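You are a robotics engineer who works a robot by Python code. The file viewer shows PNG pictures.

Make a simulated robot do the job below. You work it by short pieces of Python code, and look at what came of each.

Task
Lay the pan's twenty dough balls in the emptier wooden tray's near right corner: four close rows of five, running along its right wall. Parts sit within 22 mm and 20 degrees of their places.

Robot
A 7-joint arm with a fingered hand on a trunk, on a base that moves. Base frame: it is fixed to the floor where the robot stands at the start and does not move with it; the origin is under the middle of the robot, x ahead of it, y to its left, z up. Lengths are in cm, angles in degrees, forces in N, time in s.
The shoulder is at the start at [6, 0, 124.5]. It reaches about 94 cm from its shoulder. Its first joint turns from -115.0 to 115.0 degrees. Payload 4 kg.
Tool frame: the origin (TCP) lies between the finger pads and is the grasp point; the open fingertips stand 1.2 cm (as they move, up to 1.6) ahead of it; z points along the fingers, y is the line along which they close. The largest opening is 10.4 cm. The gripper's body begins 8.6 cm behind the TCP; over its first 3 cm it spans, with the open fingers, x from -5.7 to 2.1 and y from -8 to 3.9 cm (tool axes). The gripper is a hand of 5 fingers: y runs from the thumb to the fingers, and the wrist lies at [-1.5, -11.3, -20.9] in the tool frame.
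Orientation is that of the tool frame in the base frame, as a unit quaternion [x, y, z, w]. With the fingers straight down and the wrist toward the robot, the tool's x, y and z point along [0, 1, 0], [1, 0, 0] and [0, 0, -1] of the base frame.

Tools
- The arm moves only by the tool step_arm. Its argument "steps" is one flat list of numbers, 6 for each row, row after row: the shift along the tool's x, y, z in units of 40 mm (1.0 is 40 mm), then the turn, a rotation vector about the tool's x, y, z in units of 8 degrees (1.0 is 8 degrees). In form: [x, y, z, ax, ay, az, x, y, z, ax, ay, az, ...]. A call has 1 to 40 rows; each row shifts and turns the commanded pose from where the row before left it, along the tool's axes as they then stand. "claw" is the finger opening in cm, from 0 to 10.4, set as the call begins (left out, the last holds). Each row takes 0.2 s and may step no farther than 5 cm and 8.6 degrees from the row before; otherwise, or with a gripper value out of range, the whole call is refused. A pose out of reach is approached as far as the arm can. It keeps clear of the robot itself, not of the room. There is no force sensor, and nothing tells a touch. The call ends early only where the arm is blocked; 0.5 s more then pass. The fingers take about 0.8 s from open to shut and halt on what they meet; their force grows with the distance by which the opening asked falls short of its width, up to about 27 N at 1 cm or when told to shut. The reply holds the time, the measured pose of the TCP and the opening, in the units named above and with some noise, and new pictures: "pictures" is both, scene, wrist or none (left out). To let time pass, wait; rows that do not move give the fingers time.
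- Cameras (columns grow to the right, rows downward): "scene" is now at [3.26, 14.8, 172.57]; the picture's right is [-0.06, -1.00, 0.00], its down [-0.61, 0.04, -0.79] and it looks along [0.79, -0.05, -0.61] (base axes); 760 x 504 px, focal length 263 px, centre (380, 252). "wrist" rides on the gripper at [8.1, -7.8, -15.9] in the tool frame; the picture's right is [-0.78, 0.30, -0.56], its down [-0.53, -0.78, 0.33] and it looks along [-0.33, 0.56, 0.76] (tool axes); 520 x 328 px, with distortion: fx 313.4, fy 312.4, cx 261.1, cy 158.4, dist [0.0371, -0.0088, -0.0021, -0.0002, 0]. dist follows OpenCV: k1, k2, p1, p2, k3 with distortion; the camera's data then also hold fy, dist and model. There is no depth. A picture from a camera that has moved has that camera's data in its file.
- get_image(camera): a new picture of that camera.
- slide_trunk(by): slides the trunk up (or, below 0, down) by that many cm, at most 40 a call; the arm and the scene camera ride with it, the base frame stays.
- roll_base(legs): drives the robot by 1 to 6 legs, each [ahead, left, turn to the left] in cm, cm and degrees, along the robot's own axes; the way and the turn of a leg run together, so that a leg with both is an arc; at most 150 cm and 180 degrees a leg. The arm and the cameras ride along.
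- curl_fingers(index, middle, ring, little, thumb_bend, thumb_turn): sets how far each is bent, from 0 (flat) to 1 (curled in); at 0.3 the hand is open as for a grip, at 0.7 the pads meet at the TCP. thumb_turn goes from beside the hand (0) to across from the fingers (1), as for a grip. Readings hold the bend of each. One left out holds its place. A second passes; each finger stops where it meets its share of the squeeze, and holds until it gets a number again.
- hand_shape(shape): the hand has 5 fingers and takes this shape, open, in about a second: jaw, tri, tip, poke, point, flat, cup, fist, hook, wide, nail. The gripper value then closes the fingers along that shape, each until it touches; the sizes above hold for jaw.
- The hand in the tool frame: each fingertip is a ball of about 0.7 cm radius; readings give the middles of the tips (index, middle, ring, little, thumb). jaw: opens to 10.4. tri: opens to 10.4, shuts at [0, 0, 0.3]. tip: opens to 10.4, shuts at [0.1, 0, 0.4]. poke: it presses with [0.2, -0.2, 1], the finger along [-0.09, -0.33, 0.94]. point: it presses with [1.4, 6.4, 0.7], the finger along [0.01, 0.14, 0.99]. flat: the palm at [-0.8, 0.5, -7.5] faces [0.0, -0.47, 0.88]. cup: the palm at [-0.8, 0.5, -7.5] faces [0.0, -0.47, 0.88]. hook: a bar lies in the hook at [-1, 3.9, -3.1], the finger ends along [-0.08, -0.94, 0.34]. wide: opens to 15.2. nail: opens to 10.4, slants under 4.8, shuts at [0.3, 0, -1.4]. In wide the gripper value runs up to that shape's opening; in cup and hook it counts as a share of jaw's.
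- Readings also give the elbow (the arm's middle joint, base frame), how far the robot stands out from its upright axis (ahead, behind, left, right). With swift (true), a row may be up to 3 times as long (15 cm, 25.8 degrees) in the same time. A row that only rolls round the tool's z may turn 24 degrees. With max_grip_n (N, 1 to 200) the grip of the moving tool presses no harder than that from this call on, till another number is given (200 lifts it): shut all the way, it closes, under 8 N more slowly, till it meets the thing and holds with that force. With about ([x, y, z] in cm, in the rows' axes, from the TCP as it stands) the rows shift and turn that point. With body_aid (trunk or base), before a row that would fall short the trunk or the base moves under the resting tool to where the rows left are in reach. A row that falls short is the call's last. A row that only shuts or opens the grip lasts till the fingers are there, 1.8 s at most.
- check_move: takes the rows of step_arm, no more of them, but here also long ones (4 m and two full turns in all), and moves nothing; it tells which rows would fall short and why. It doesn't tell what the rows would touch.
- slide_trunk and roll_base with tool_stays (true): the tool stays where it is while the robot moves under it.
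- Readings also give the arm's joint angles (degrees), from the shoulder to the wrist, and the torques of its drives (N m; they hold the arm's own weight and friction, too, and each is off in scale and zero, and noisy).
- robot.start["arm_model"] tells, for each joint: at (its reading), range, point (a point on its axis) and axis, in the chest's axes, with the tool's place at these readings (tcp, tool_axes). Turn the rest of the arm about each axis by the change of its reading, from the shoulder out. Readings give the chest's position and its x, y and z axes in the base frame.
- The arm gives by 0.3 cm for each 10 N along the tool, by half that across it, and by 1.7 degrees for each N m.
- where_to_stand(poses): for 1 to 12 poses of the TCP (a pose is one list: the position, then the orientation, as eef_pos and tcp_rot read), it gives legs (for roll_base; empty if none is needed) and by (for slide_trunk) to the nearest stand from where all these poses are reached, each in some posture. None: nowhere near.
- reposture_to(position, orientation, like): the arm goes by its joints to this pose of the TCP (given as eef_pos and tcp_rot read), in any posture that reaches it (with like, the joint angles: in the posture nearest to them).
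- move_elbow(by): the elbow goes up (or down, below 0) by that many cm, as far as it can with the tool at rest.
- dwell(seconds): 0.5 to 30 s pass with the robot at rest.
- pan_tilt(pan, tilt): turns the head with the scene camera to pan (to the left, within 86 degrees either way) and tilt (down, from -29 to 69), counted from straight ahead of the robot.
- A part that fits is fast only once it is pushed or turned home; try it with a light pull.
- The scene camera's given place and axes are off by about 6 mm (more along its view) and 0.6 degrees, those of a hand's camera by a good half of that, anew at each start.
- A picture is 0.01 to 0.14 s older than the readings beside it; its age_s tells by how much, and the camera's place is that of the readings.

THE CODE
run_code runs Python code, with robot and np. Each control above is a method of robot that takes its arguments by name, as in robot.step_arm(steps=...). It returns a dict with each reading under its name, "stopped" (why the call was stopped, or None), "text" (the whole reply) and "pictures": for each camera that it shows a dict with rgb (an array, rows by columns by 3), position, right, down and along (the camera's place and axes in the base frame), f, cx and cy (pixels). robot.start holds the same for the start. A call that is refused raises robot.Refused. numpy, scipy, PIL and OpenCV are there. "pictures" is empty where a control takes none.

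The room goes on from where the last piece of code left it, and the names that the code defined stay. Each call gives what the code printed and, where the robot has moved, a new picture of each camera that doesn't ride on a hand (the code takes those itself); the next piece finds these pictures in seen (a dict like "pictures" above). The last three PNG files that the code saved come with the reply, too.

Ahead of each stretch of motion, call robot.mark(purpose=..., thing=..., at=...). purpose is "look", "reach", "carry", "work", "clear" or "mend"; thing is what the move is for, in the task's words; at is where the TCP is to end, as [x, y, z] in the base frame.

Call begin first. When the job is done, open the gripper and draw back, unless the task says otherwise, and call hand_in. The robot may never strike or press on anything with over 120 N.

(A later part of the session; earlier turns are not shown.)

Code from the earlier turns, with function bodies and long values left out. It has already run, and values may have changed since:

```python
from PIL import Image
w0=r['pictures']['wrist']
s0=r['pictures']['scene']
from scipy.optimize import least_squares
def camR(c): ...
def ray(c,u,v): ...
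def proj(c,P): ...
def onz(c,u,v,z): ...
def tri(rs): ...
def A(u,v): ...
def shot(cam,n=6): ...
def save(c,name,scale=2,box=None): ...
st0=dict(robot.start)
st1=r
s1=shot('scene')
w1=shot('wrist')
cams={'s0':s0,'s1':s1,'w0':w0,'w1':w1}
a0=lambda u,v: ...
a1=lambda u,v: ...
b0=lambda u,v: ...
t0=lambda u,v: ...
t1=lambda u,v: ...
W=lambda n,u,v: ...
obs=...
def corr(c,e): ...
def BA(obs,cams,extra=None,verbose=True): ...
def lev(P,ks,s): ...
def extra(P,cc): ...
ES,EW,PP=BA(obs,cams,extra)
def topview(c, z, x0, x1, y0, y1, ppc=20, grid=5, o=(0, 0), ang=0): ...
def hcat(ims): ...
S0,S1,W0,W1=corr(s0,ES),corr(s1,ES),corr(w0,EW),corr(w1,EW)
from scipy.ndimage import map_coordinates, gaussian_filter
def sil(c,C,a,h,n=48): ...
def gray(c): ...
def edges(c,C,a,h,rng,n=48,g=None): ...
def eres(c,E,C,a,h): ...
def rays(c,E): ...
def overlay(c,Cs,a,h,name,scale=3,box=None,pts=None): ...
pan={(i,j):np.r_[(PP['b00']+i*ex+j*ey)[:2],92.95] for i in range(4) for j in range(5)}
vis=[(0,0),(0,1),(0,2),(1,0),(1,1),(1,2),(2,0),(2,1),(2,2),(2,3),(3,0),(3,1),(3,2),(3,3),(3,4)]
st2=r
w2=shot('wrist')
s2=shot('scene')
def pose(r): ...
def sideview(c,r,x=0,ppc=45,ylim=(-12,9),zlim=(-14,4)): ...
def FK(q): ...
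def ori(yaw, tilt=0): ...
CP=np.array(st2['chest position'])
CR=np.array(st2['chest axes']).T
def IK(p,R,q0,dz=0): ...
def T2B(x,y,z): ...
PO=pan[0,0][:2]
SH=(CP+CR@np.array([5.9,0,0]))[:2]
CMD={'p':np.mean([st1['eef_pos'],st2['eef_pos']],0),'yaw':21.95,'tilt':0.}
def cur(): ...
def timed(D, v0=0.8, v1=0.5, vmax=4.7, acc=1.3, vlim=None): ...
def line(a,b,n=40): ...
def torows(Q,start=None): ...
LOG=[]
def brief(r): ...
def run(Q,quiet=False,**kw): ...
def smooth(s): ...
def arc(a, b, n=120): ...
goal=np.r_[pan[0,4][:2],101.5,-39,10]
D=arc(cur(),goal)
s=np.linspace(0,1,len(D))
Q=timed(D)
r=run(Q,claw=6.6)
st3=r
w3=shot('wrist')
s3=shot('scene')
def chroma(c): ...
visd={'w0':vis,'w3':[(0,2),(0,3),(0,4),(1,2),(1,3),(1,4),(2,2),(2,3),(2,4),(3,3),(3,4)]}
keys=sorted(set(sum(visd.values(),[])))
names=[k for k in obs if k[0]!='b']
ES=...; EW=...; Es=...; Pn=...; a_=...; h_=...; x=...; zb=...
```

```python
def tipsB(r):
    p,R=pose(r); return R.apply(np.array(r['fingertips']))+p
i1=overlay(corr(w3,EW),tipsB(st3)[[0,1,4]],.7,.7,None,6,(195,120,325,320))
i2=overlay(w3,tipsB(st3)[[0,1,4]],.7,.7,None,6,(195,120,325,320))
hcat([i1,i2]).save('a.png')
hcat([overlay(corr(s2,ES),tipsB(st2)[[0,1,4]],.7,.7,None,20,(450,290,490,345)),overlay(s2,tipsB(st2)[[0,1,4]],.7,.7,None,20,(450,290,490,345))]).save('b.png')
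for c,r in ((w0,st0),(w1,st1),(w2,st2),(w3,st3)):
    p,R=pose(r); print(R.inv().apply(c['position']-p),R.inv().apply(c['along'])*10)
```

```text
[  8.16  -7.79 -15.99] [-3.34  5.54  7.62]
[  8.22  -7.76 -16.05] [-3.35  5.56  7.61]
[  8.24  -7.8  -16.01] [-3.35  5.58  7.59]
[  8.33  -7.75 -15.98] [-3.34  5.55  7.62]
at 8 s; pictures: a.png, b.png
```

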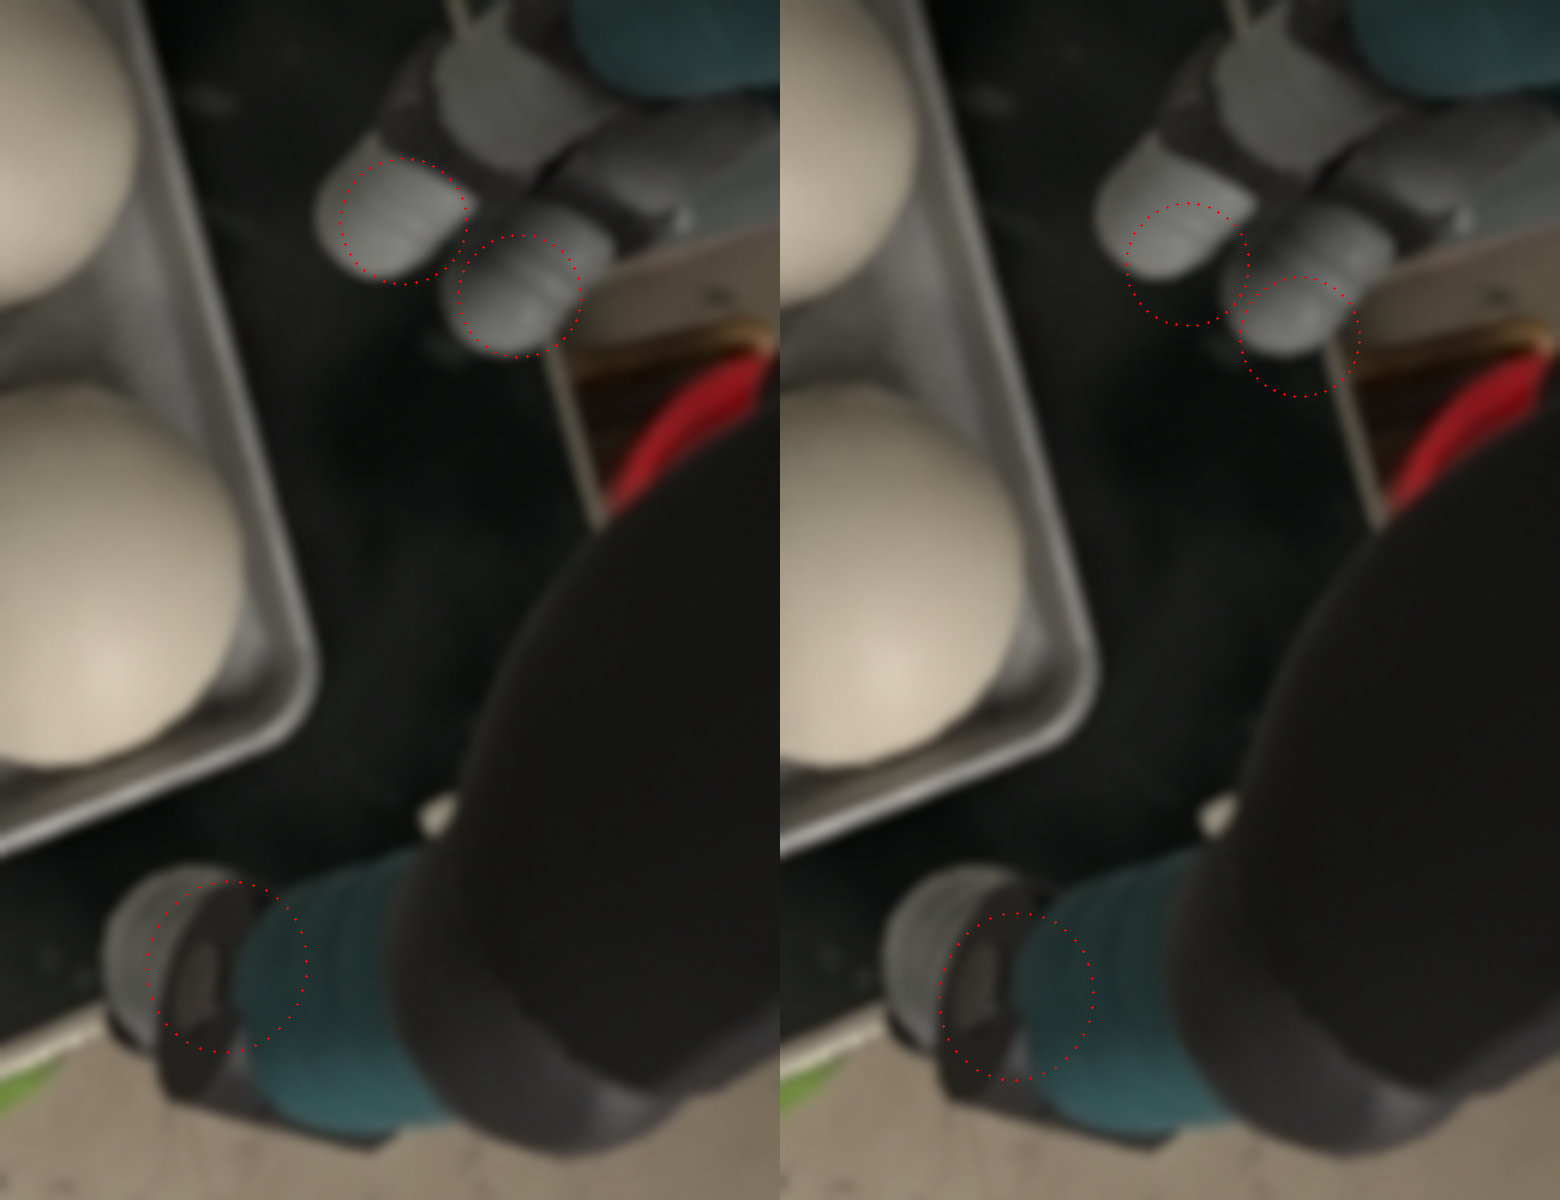

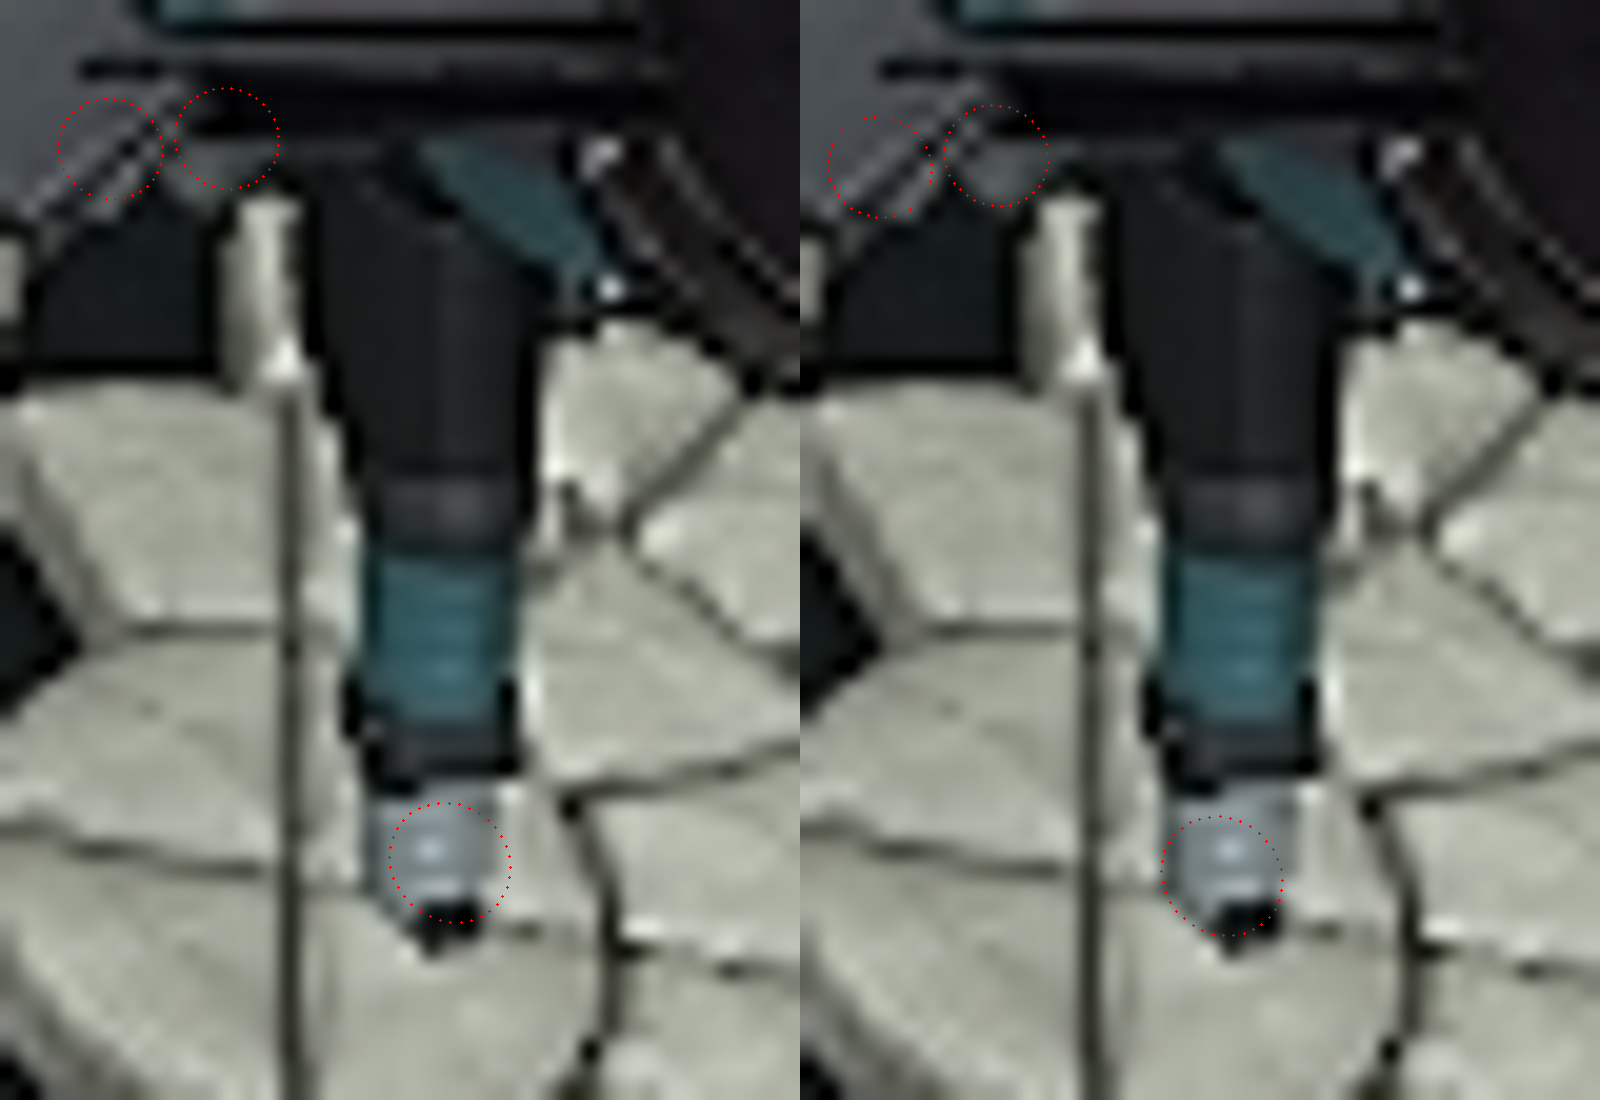

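```python
tipobs=[('w3',tipsB(st3)[0],np.array([380,218])/6+[195,120],1.2),('w3',tipsB(st3)[1],np.array([505,296])/6+[195,120],1.2),('w3',tipsB(st3)[4],np.array([187,952])/6+[195,120],2.),('s1',tipsB(st2)[4],np.array([432,862])/20+[450,290],0.6)]
def res(x):
    es,ew=x[:6],x[6:12]; a,h,z=x[12:15]; B=dict(zip(keys,x[15:15+2*len(keys)].reshape(-1,2))); P=dict(zip(names,x[15+2*len(keys):].reshape(-1,3)))
    cc={n:corr(c,es if n[0]=='s' else ew) for n,c in cams.items()}
    out=[es/np.array([.5,.5,.8,.5,.5,.5]),ew/np.array([.3,.3,.45,.3,.3,.3])]
    for n,T,uv,sg in tipobs: out.append((proj(cc[n],T)[0]-uv)/sg)
    for k in names:
        for n,u,v in obs[k]: out.append((proj(cc[n],P[k])[0]-[u,v])/(0.35 if n[0]=='s' else 0.7))
    for k in obs:
        if k[0]=='b':
            for n,u,v in obs[k]:
                if n!='w0': out.append((proj(cc[n],np.r_[B[int(k[1]),int(k[2])],z])[0]-[u,v])/(0.6 if n[0]=='s' else 2))
    out+=[lev(P,['NRin','NRseam','NRout','FRtop','FLtop'],0.1),lev(P,['Ac','An','Af','Bc','Bn','Bf','Bn2'],0.2),(P['NRout']-P['NRbot'])[:2]/0.05]
    for (n,k),E in Es.items():
        bl=0.07 if n=='w0' else 0.035
        if len(E): out.append(eres(cc[n],E,np.r_[B[k],z],a+bl,h+bl)/(0.4 if n=='w0' else 0.2))
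    return np.concatenate(out)
sol=least_squares(res,x,loss='soft_l1',max_nfev=25)
x=sol.x; ES,EW=x[:6],x[6:12]; a_,h_,zb=x[12:15]; Pn=x[15+2*len(keys):].reshape(-1,3)
for k,b in zip(keys,x[15:15+2*len(keys)].reshape(-1,2)): pan[k]=np.r_[b,zb]
print(ES,EW,a_,h_,zb,np.median(abs(sol.fun)),sol.fun[12:20])
print(np.sqrt(np.diag(np.linalg.inv(sol.jac.T@sol.jac)))[:15])
print(pan[0,4],pan[0,3],pan[1,4])
PP.update(zip(names,Pn))
for k in names:
    if k[0] in 'NFn' or 'tip' in k: print(k,PP[k])
```

```text
[-0.16 -0.09 -0.05 -0.27 -0.13 -0.33] [ 0.42  0.46  0.39 -0.15 -0.36  0.37] 2.5987697277640485 2.4125873220842875 92.35082425382744 0.14466176416409332 [ 0.32  0.21 -0.95 -0.35  1.33  0.34  0.24  0.39]
[0.2  0.27 0.18 0.16 0.1  0.09 0.08 0.08 0.2  0.14 0.12 0.13 0.02 0.07 0.21]
[ 71.94 -27.25  92.35] [ 71.52 -20.96  92.35] [ 78.42 -26.77  92.35]
Btip [64.51 24.55 90.01]
AtipL [78.38 47.16 89.93]
AtipR [87.72 29.12 88.86]
NRin [31.54 58.78 97.56]
NRseam [29.89 58.59 97.56]
NRout [30.07 56.68 97.56]
NRbot [30.08 56.67 89.76]
nail1 [31.   56.8  95.31]
nail2 [30.89 56.59 91.82]
FRtop [128.42  65.59  97.56]
FLtop [124.29 115.31  97.56]
FLfloor [119.71 111.55  93.09]
at 8 s; pictures: none, as the robot has not moved
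```

```python
W3,W0,S0,S1,S3=corr(w3,EW),corr(w0,EW),corr(s0,ES),corr(s1,ES),corr(s3,ES)
print(tri([ray(W3,729/3,716/3),ray(W0,913/3,566/3),ray(S0,385+1212/12,260+597/12)]))
p,R=pose(st3)
def ontool(c,u,v,x=0,r=st3):
    p,R=pose(r);o,d=ray(c,u,v); o=R.inv().apply(o-p); d=R.inv().apply(d); return o+d*(x-o[0])/d[0]
for nm,uv in dict(tip=(678,836),ip=(718,862),prox=(765,858),mcp=(860,850),mcp_back=(870,937),ip_back=(760,932),meta=(960,720),metaback=(1115,805),idx_dip=(810,430),idx_pip=(885,375),knuckle=(1000,545)).items():
    print(nm,ontool(W3,uv[0]/3,uv[1]/3,0.85 if 'idx' in nm else (-2.8 if nm=='knuckle' else 0)))
hcat([topview(W3,z,-6,14,-32,-18,30,1,PO,5.9) for z in (91,)]+[topview(W0,91,-6,14,-32,-18,30,1,PO,5.9),topview(S0,91,-6,14,-32,-18,30,1,PO,5.9)]).save('a.png')
```

```text
(array([ 69.12, -30.89,  91.11]), [np.float64(0.023002585407276673), np.float64(0.06886218901130259), np.float64(0.06663975215099333)])
tip [ 0.   -4.03  0.52]
ip [ 0.   -4.53 -1.27]
prox [ 0.   -4.49 -2.68]
mcp [ 0.   -4.43 -5.02]
mcp_back [ 0.   -5.51 -5.65]
ip_back [ 0.   -5.54 -3.15]
meta [ 0.   -2.77 -6.48]
metaback [ 0.   -4.08 -9.11]
idx_dip [ 0.85  4.6  -0.57]
idx_pip [ 0.85  4.83 -3.09]
knuckle [-2.8   2.88 -3.18]
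at 8 s; pictures: a.png
```

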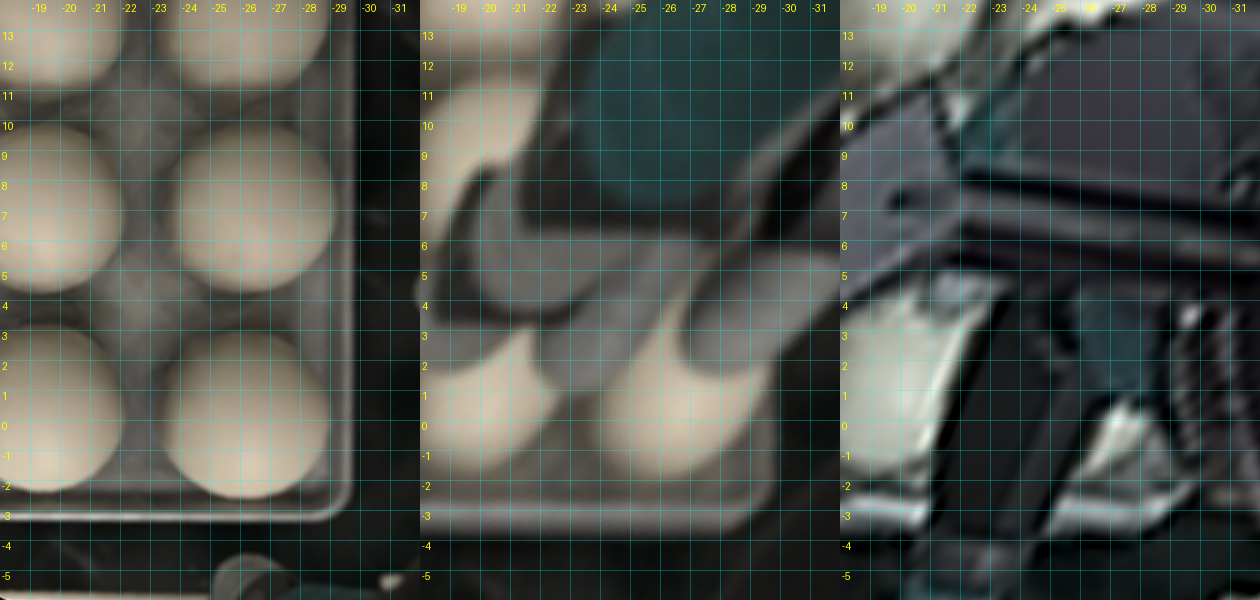

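```python
TILT=6.
def grasp_pose(B,yaw,tilt=TILT,err=np.zeros(3)):
    return np.r_[B-ori(yaw,tilt).apply([0,0,0.38])-err,yaw,tilt]
errP=np.array([-0.05,-0.15,-0.1])
g=grasp_pose(pan[0,4],-38,TILT,errP)
D=line(cur(),g,60); s=np.linspace(0,1,60); k=smooth(s*1.8)
for c_ in (0,1,3,4): D[:,c_]=cur()[c_]+(g[c_]-cur()[c_])*k
r=run(timed(D,v0=.8,v1=.4,vmax=2.2,acc=.6),claw=6.3)
w4=shot('wrist',3); st4=r; print(r['fingertips'])
overlay(corr(w4,EW),[pan[0,4],pan[1,4],pan[0,3],pan[1,3]],a_,h_,'a.png',3)
```

```text
t 9.1 pos [ 71.96 -27.14  92.89] err [-0.06 -0.02  0.06] rot [-0.11  0.21 -0.09] gap 6.23 q [60.7, 64.9, -16.1, 71.9, 54.5, 20.0, -51.8] stop None
[[0.91, 3.9, 0.41], [-0.92, 3.89, 0.35], [-2.47, -0.73, -5.51], [-3.59, -0.9, -6.16], [0.06, -3.91, 0.31]]
at 9 s; pictures: scene, a.png
```

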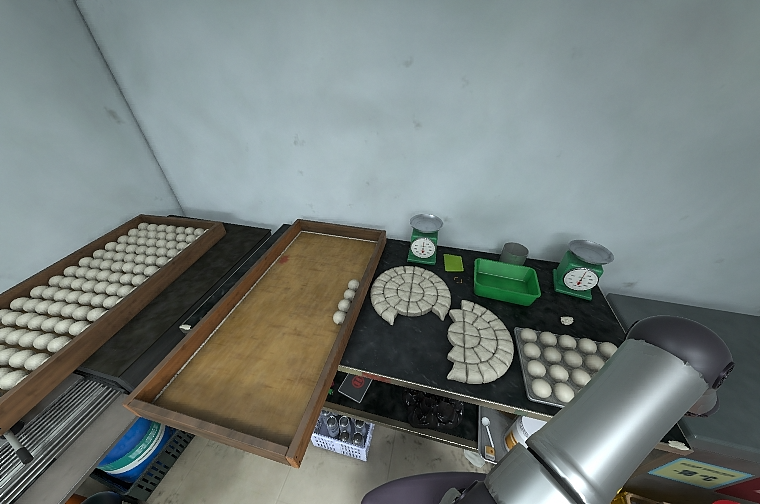

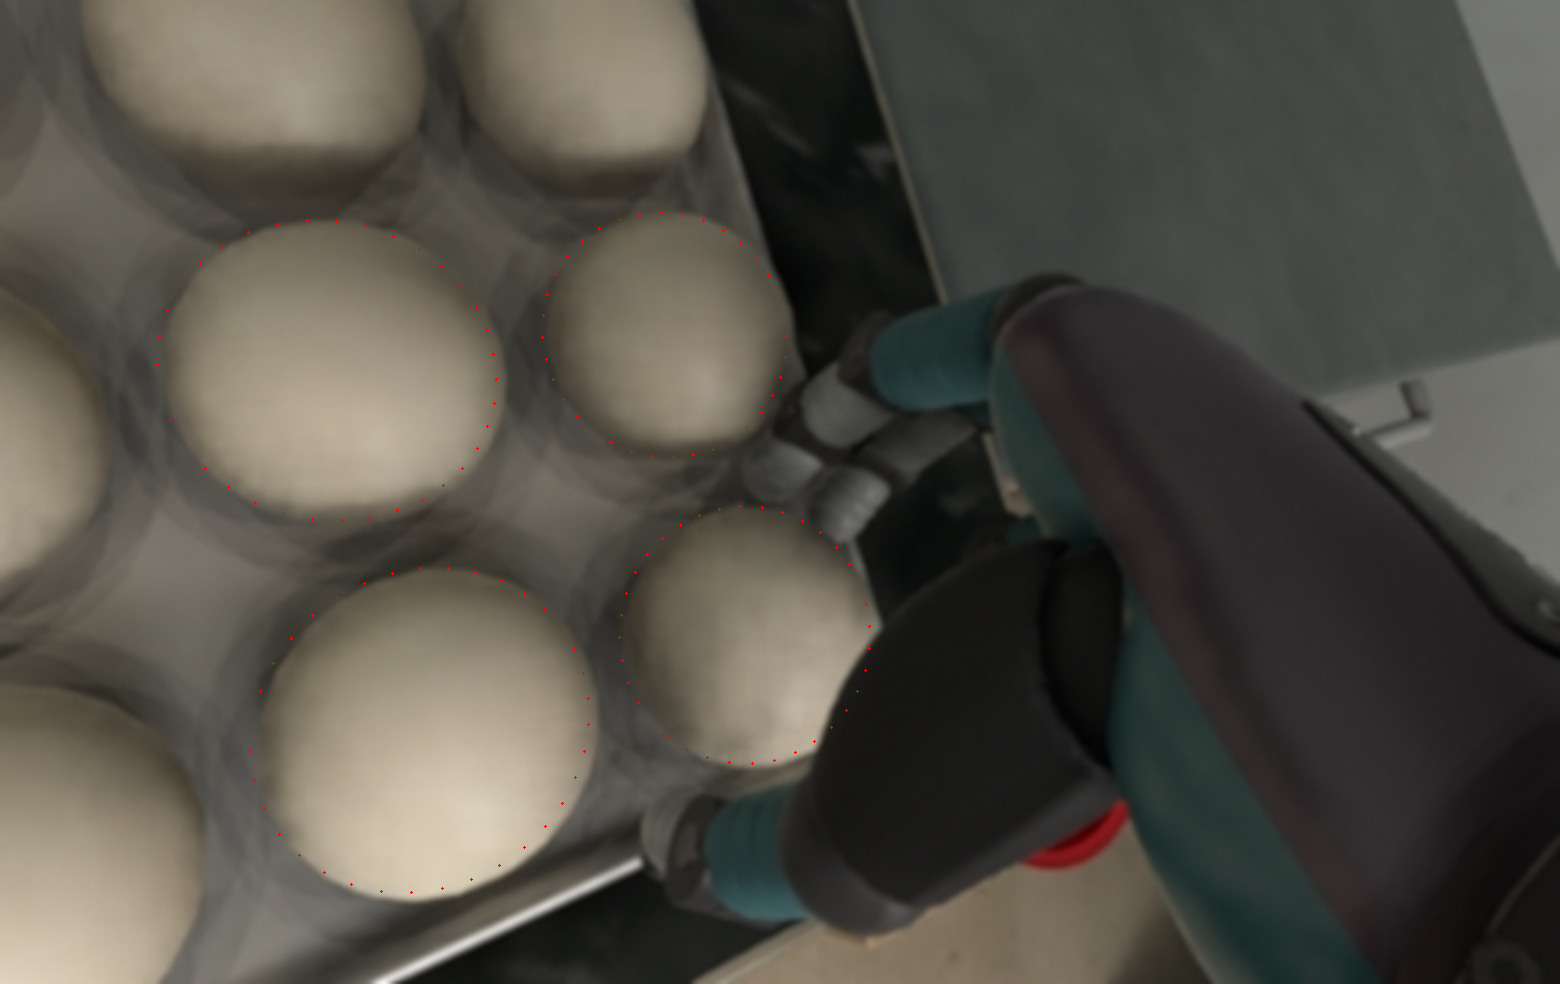

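```python
def fitball(c,B,z=None,rngs=(8,4,3),a=None,h=None):
    B=np.array(B,float); a=a or a_+.035; h=h or h_+.035
    for rng in rngs:
        E,w=edges(c,B,a,h,rng,g=chroma(c))
        if len(E)<8: return B,0,9
        if z is None: s=least_squares(lambda x:np.r_[eres(c,E,x,a,h)],B,loss='cauchy',f_scale=.05); B=s.x
        else: s=least_squares(lambda x:eres(c,E,np.r_[x,z],a,h),B[:2],loss='cauchy',f_scale=.05); B=np.r_[s.x,z]
    return B,int((abs(s.fun)<.08).sum()),float(np.median(abs(s.fun)))
def intool(r,B): p,R=pose(r); return R.inv().apply(B-p)
W4=corr(w4,EW)
for k in [(0,4),(0,3),(1,4),(1,3)]: print(k,pan[k],fitball(W4,pan[k],zb),fitball(W4,pan[k]))
r=run(np.array([cur()]),claw=0,max_grip_n=4); print(r['text']); st5=r
w5=shot('wrist',3); W5=corr(w5,EW)
B=fitball(W5,pan[0,4],zb); print(B,intool(r,B[0]))
overlay(W5,[B[0]],a_,h_,'a.png',3)
```

```text
(0, 4) [ 71.94 -27.25  92.35] (array([ 71.88, -27.4 ,  92.35]), 34, 0.017550873021401445) (array([ 71.86, -27.33,  92.51]), 35, 0.023450137678385087)
(0, 3) [ 71.52 -20.96  92.35] (array([ 71.41, -21.07,  92.35]), 48, 0.016761859835007602) (array([ 71.42, -21.03,  92.53]), 48, 0.020195881422571962)
(1, 4) [ 78.42 -26.77  92.35] (array([ 78.42, -26.92,  92.35]), 34, 0.02224446820129053) (array([ 78.37, -26.88,  92.48]), 40, 0.03597194507713344)
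(1, 3) [ 77.75 -20.3   92.35] (array([ 77.71, -20.41,  92.35]), 47, 0.01786717918243009) (array([ 77.68, -20.39,  92.44]), 47, 0.014284717003925973)
t 10.8 pos [ 71.96 -27.13  92.9 ] err [-0.06 -0.01  0.07] rot [-0.11  0.21 -0.09] gap 4.33 q [60.8, 64.9, -16.0, 72.0, 54.5, 20.0, -51.8] stop None
clock: 10.8
eef_pos: [71.96, -27.13, 92.9]
tcp_rot: [0.898, 0.437, -0.025, -0.047]
finger_gap: 4.33
shape: tri
bend: [0.53, 0.54, 0.99, 1.0, 0.52, 1.0]
fingertips: [[0.86, 2.82, 0.4], [-0.9, 2.78, 0.46], [-2.48, -0.7, -6.11], [-3.51, -0.72, -6.7], [0.03, -2.96, 0.34]]
joint angles: [60.8, 64.9, -16.0, 72.0, 54.5, 20.0, -51.8]
joint torques: [1.72, -27.27, -1.65, -5.29, 0.12, -0.51, -0.04]
elbow: [51.48, -0.91, 139.69]
joints allow a turn about the tool's z of: [110.0, -80.0]
trunk travel left (down, up): [-82.5, 16.5]
robot x, y, heading: [20.9, 16.76, 21.9]
stands out: [35.2, 27.6, 27.6, 66.5]
chest position: [21.16, 16.73, 124.63]
chest axes: [[0.9275, 0.3739, -0.0009], [-0.3739, 0.9275, 0.0014], [0.0014, -0.001, 1.0]]
head pan, tilt: [-3.4, 37.5]
(array([ 71.6 , -27.15,  92.35]), 25, 0.027951584742053177) [-0.24 -0.2   0.58]
at 11 s; pictures: scene, a.png
```

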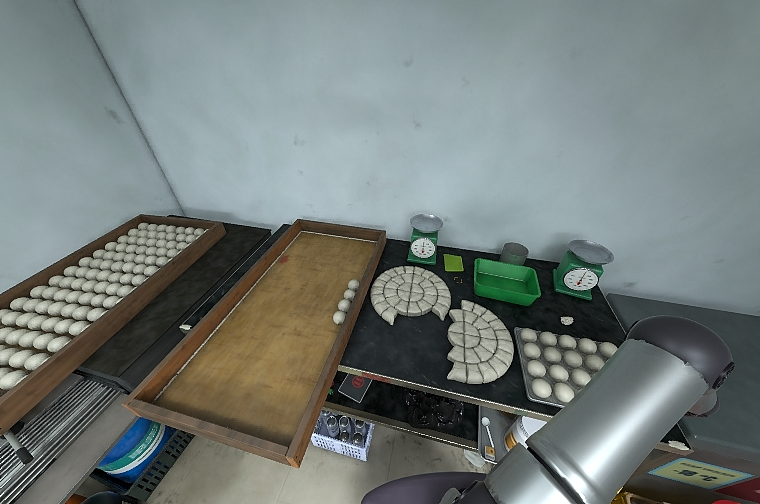

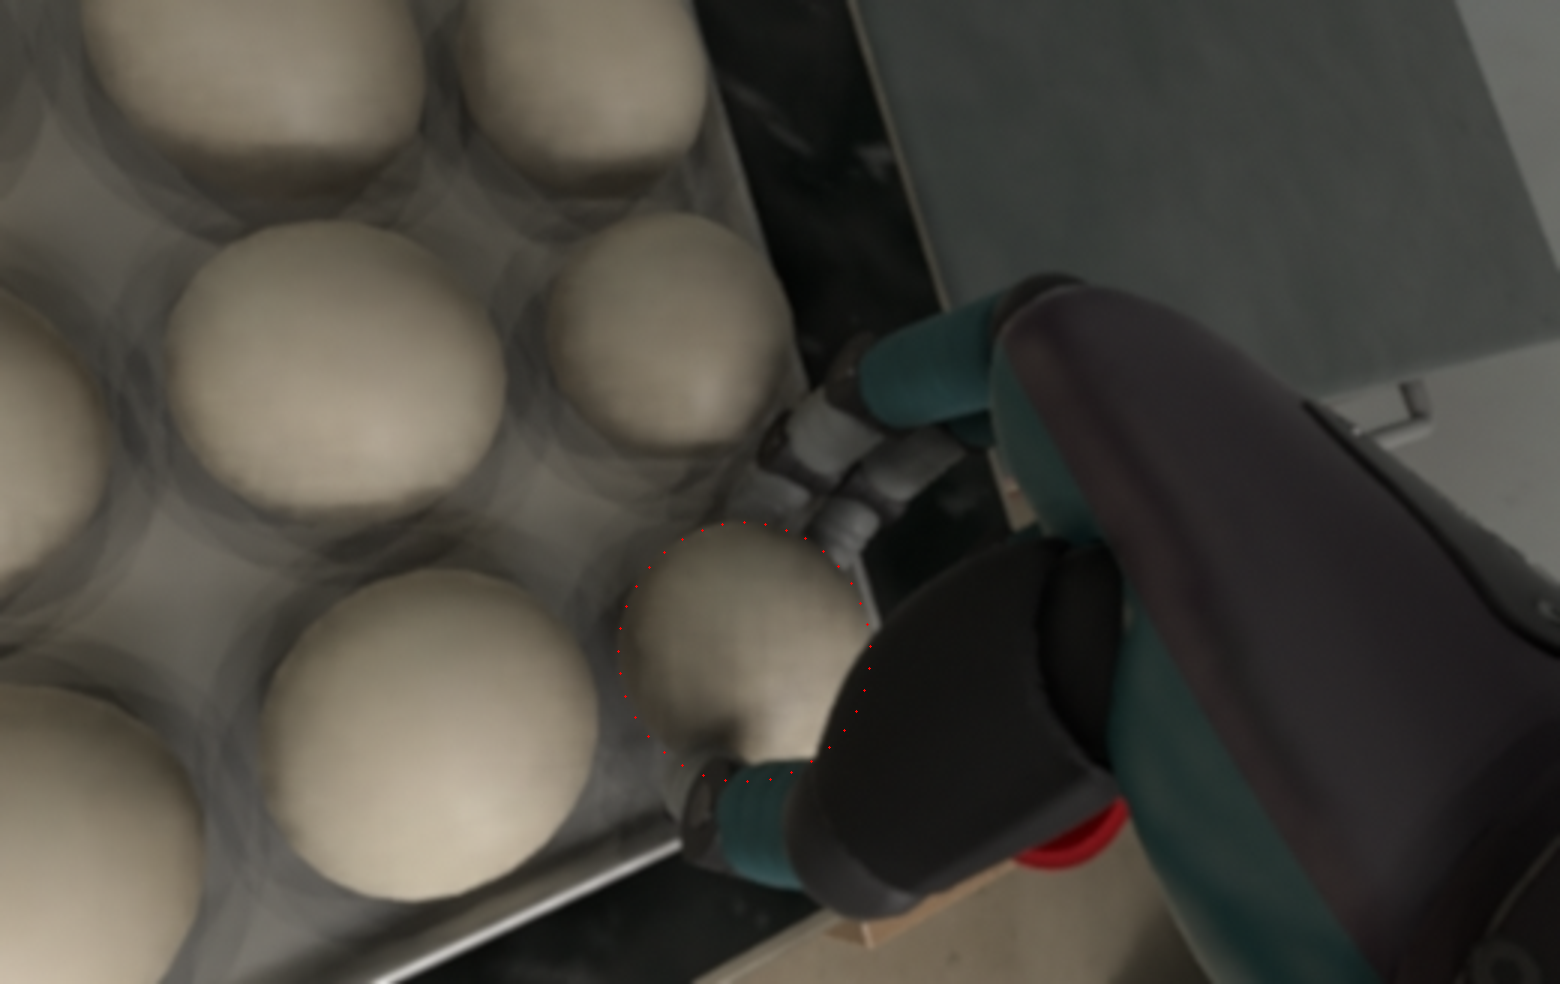

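```python
TO=PP['NRin'][:2].copy()
d=PP['FRtop']-PP['NRout']; print('wall dir',np.degrees(np.arctan2(d[1],d[0])))
TA=5.25
robot.mark(purpose='carry',thing='dough ball',at=[float(v) for v in T2B(4.05,4.05,93.8)])
r=run(timed(line(cur(),cur()+[0,0,6.5,0,0]),v0=.6,v1=.8,vmax=2.5,acc=.7)); st6=r; print(r['fingertips'])
w6=shot('wrist',3); W6=corr(w6,EW)
p,R=pose(r); B=fitball(W6,p+R.apply([-.2,-.2,.55])); print(B,intool(r,B[0]))
overlay(W6,[B[0]]+[pan[k] for k in pan if k!=(0,4)],a_,h_,'a.png',3)
```

```text
wall dir 5.1773086931156245
t 12.4 pos [ 71.98 -27.12  99.25] err [-0.04  0.   -0.08] rot [-0.11  0.21 -0.09] gap 4.08 q [57.8, 58.2, -21.0, 73.9, 50.8, 25.8, -46.3] stop None
[[0.83, 2.68, 0.47], [-0.86, 2.73, 0.35], [-2.54, -0.59, -6.21], [-3.51, -0.72, -6.7], [0.03, -2.89, 0.28]]
(array([ 71.82, -28.03,  97.3 ]), 27, 0.03053135765989304) [-0.81  0.64  1.9 ]
at 12 s; pictures: scene, a.png
```

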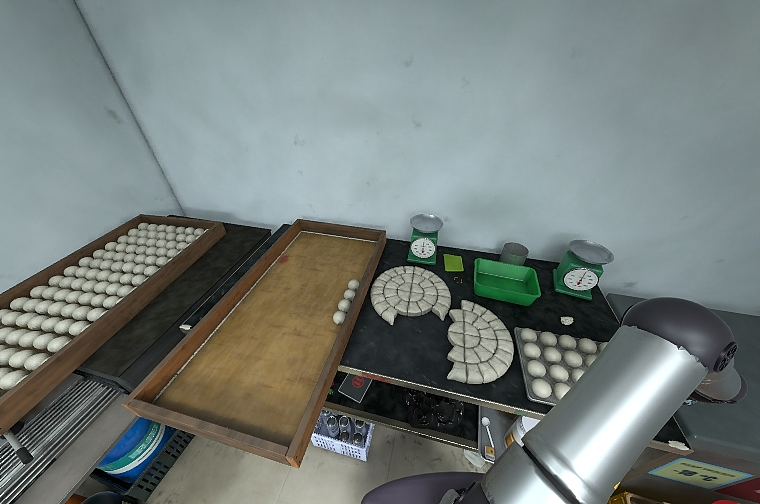

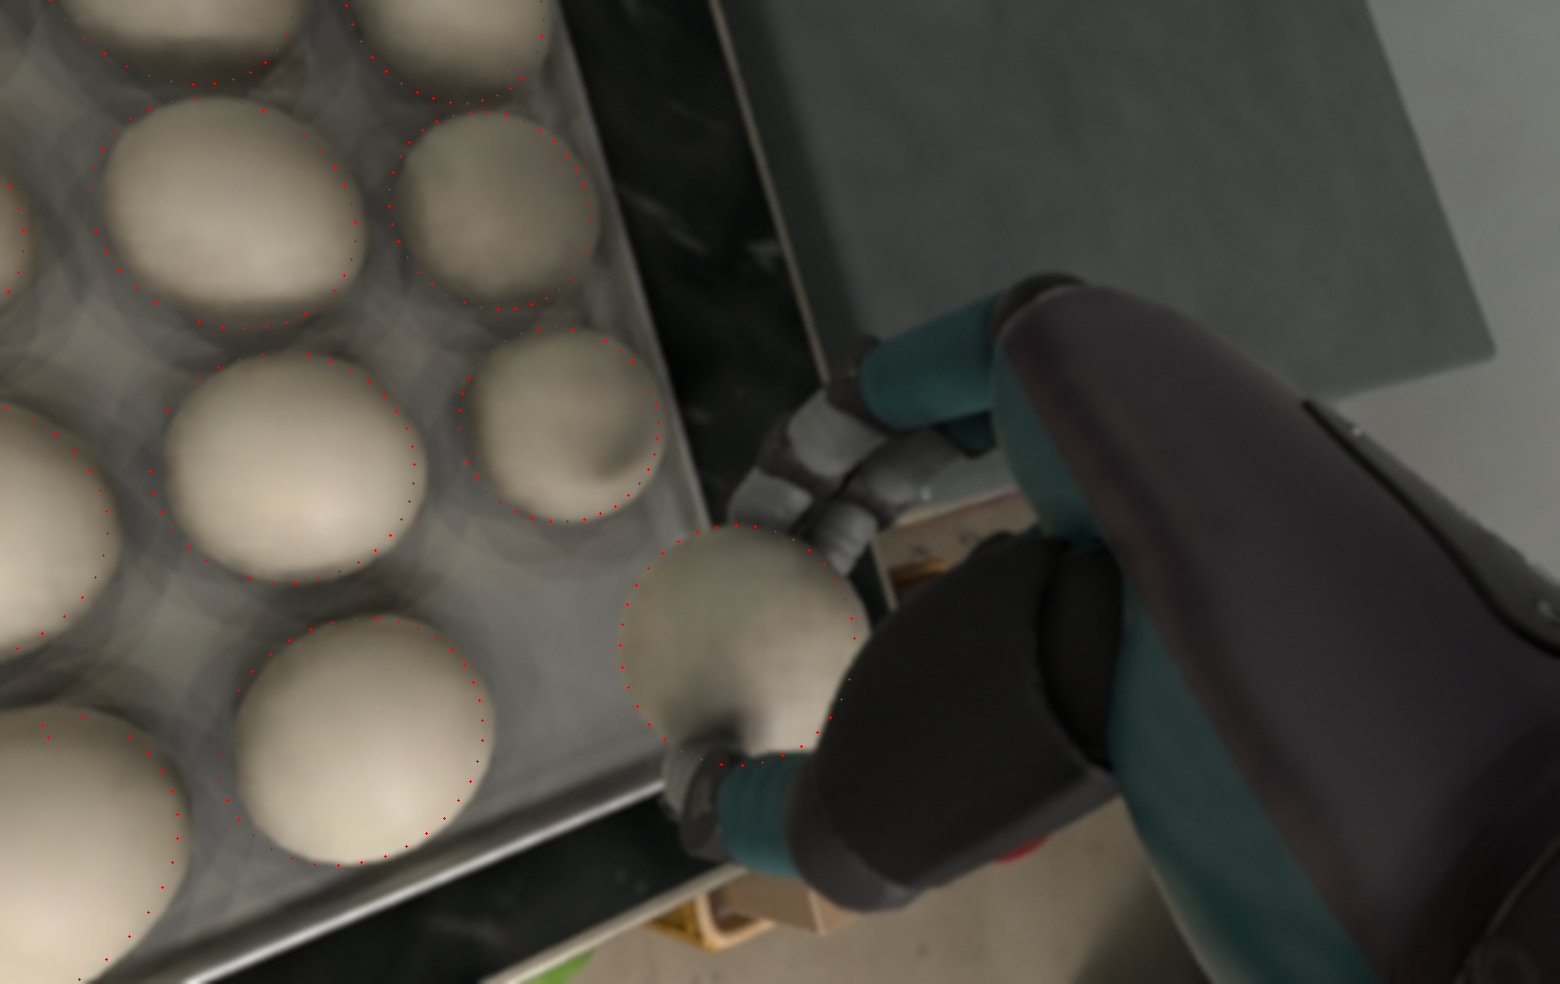

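```python
YT=TA+45
goal=np.r_[T2B(4.6,4.6,102.5),YT,TILT]
a=cur(); D=arc(a,goal,200); s=np.linspace(0,1,200)
D[:,2]=a[2]+(goal[2]-a[2])*smooth(s*3)+3.0*np.sin(np.pi*s)**0.7
Q=timed(D,v0=.8,v1=.5); print(len(Q))
print(robot.check_move(steps=torows(Q))['text'])
r=run(Q); st7=r; print(r['text'])
w7=shot('wrist'); s7=shot('scene'); W7=corr(w7,EW)
ed=[T2B(t,0,97.56) for t in np.arange(0,40,1.)]+[T2B(0,t,97.56) for t in np.arange(0,30,1.)]+[T2B(t,0,91) for t in np.arange(0,40,2.)]+[T2B(0,t,91) for t in np.arange(0,30,2.)]
p,R=pose(r)
overlay(W7,[p+R.apply([-.2,-.2,.55])],a_,h_,'a.png',3,pts=np.array(ed))
```

```text
29
every row is in reach
fingertips at the last pose, as now bent (base frame): [[36.7, 66.2, 101.8], [38.0, 65.1, 101.8], [37.6, 62.1, 108.8], [38.4, 61.3, 109.3], [33.7, 61.4, 102.5]]
t 19.5 pos [ 35.5   63.61 102.57] err [-0.2  -0.17  0.07] rot [-0.18  0.09  0.05] gap 3.74 q [-92.9, 37.7, -38.0, 116.6, 30.1, 7.5, 8.8] stop None
clock: 19.5
eef_pos: [35.5, 63.61, 102.57]
tcp_rot: [0.339, 0.939, -0.051, -0.018]
finger_gap: 3.74
shape: tri
bend: [0.55, 0.56, 1.0, 1.0, 0.55, 1.0]
fingertips: [[0.86, 2.54, 0.43], [-0.83, 2.6, 0.38], [-2.54, -0.59, -6.21], [-3.51, -0.72, -6.7], [-0.02, -2.83, 0.26]]
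joint angles: [-92.9, 37.7, -38.0, 116.6, 30.1, 7.5, 8.8]
joint torques: [1.83, -17.34, -2.6, -3.69, -0.17, -0.83, -0.06]
elbow: [17.75, 38.5, 152.35]
joints allow a turn about the tool's z of: [0.0, -240.0]
trunk travel left (down, up): [-82.5, 16.5]
robot x, y, heading: [20.9, 16.76, 21.9]
stands out: [37.4, 27.6, 42.4, 27.6]
chest position: [20.97, 17.09, 124.5]
chest axes: [[0.9275, 0.3739, -0.0005], [-0.3739, 0.9275, -0.002], [-0.0003, 0.002, 1.0]]
head pan, tilt: [-3.4, 37.5]
at 20 s; pictures: scene, a.png
```

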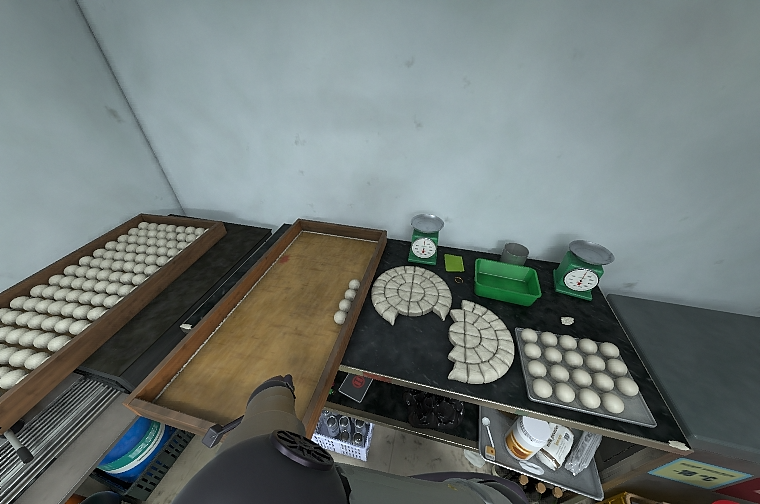

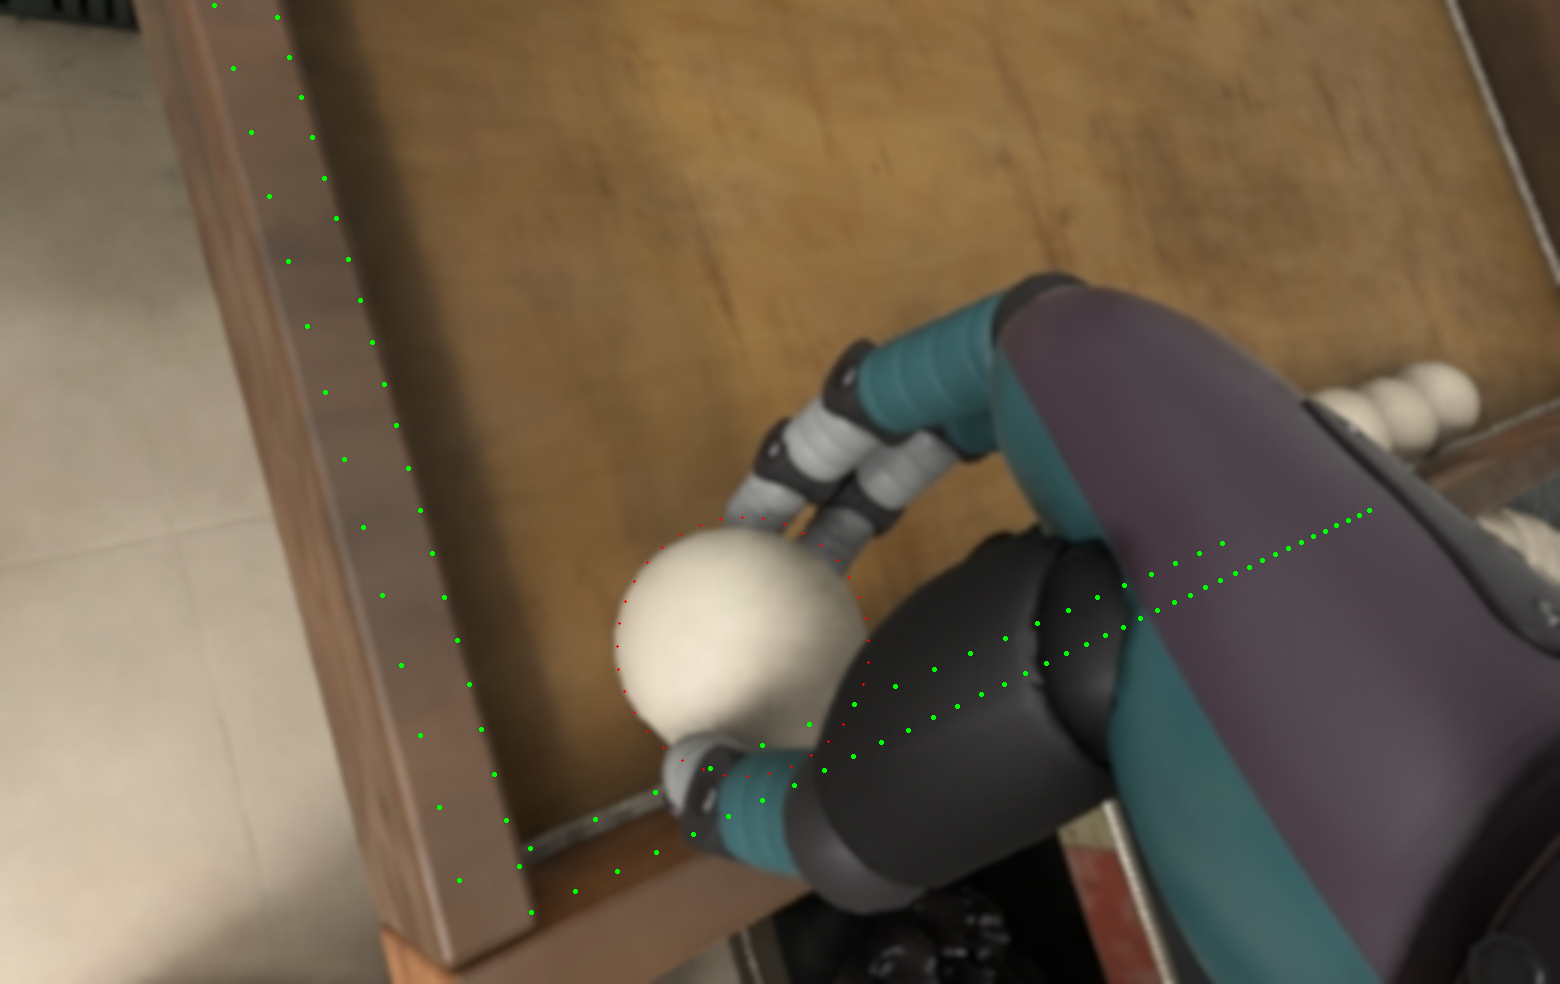

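```python
cams.update(w7=w7,s7=s7)
obs['NRin'].append(W('w7',538,921)); obs['NRseam'].append(W('w7',452,968))
for k in ('NRin','NRseam'):
    print(k,tri([ray(corr(cams[n],ES if n[0]=='s' else EW),u,v) for n,u,v in obs[k]]))
def tv(c,z,b,ppc=8):
    I=np.array(topview(c,z,*b,ppc,0,TO,TA)).astype(float).mean(2); I=np.log(I+5)
    return gaussian_filter(I,2)-gaussian_filter(I,10)
for b in [(6,20,9,19),(18,34,12,26),(30,46,12,28)]:
  for nm,Sx in (('s1',S1),('s0',S0),('s3',S3)):
    sc=[]
    zs=np.arange(88.5,93.6,.25)
    for z in zs:
        A_,B_=tv(Sx,z,b),tv(W7,z,b); sc.append(np.corrcoef(A_.ravel(),B_.ravel())[0,1])
    print(b,nm,zs[np.argmax(sc)],round(max(sc),2))
hcat([topview(S1,91,-3,50,-4,26,22,5,TO,TA),topview(W7,91,-3,50,-4,26,22,5,TO,TA)]).save('a.png')
hcat([topview(S1,97.56,-4,14,-4,18,35,1,TO,TA),topview(W7,97.56,-4,14,-4,18,35,1,TO,TA)]).save('b.png')
```

```text
NRin (array([31.5 , 58.66, 97.83]), [np.float64(0.05068259570496078), np.float64(0.05081670905079217), np.float64(0.06054301235835319)])
NRseam (array([29.8 , 58.43, 97.87]), [np.float64(0.03998783070134113), np.float64(0.07188044816306656), np.float64(0.03569379090725391)])
(6, 20, 9, 19) s1 93.25 0.24
(6, 20, 9, 19) s0 93.5 0.17
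(6, 20, 9, 19) s3 93.25 0.24
(18, 34, 12, 26) s1 91.5 0.19
(18, 34, 12, 26) s0 91.75 0.23
(18, 34, 12, 26) s3 91.5 0.19
(30, 46, 12, 28) s1 91.25 0.31
(30, 46, 12, 28) s0 91.25 0.33
(30, 46, 12, 28) s3 91.25 0.31
at 20 s; pictures: a.png, b.png
```

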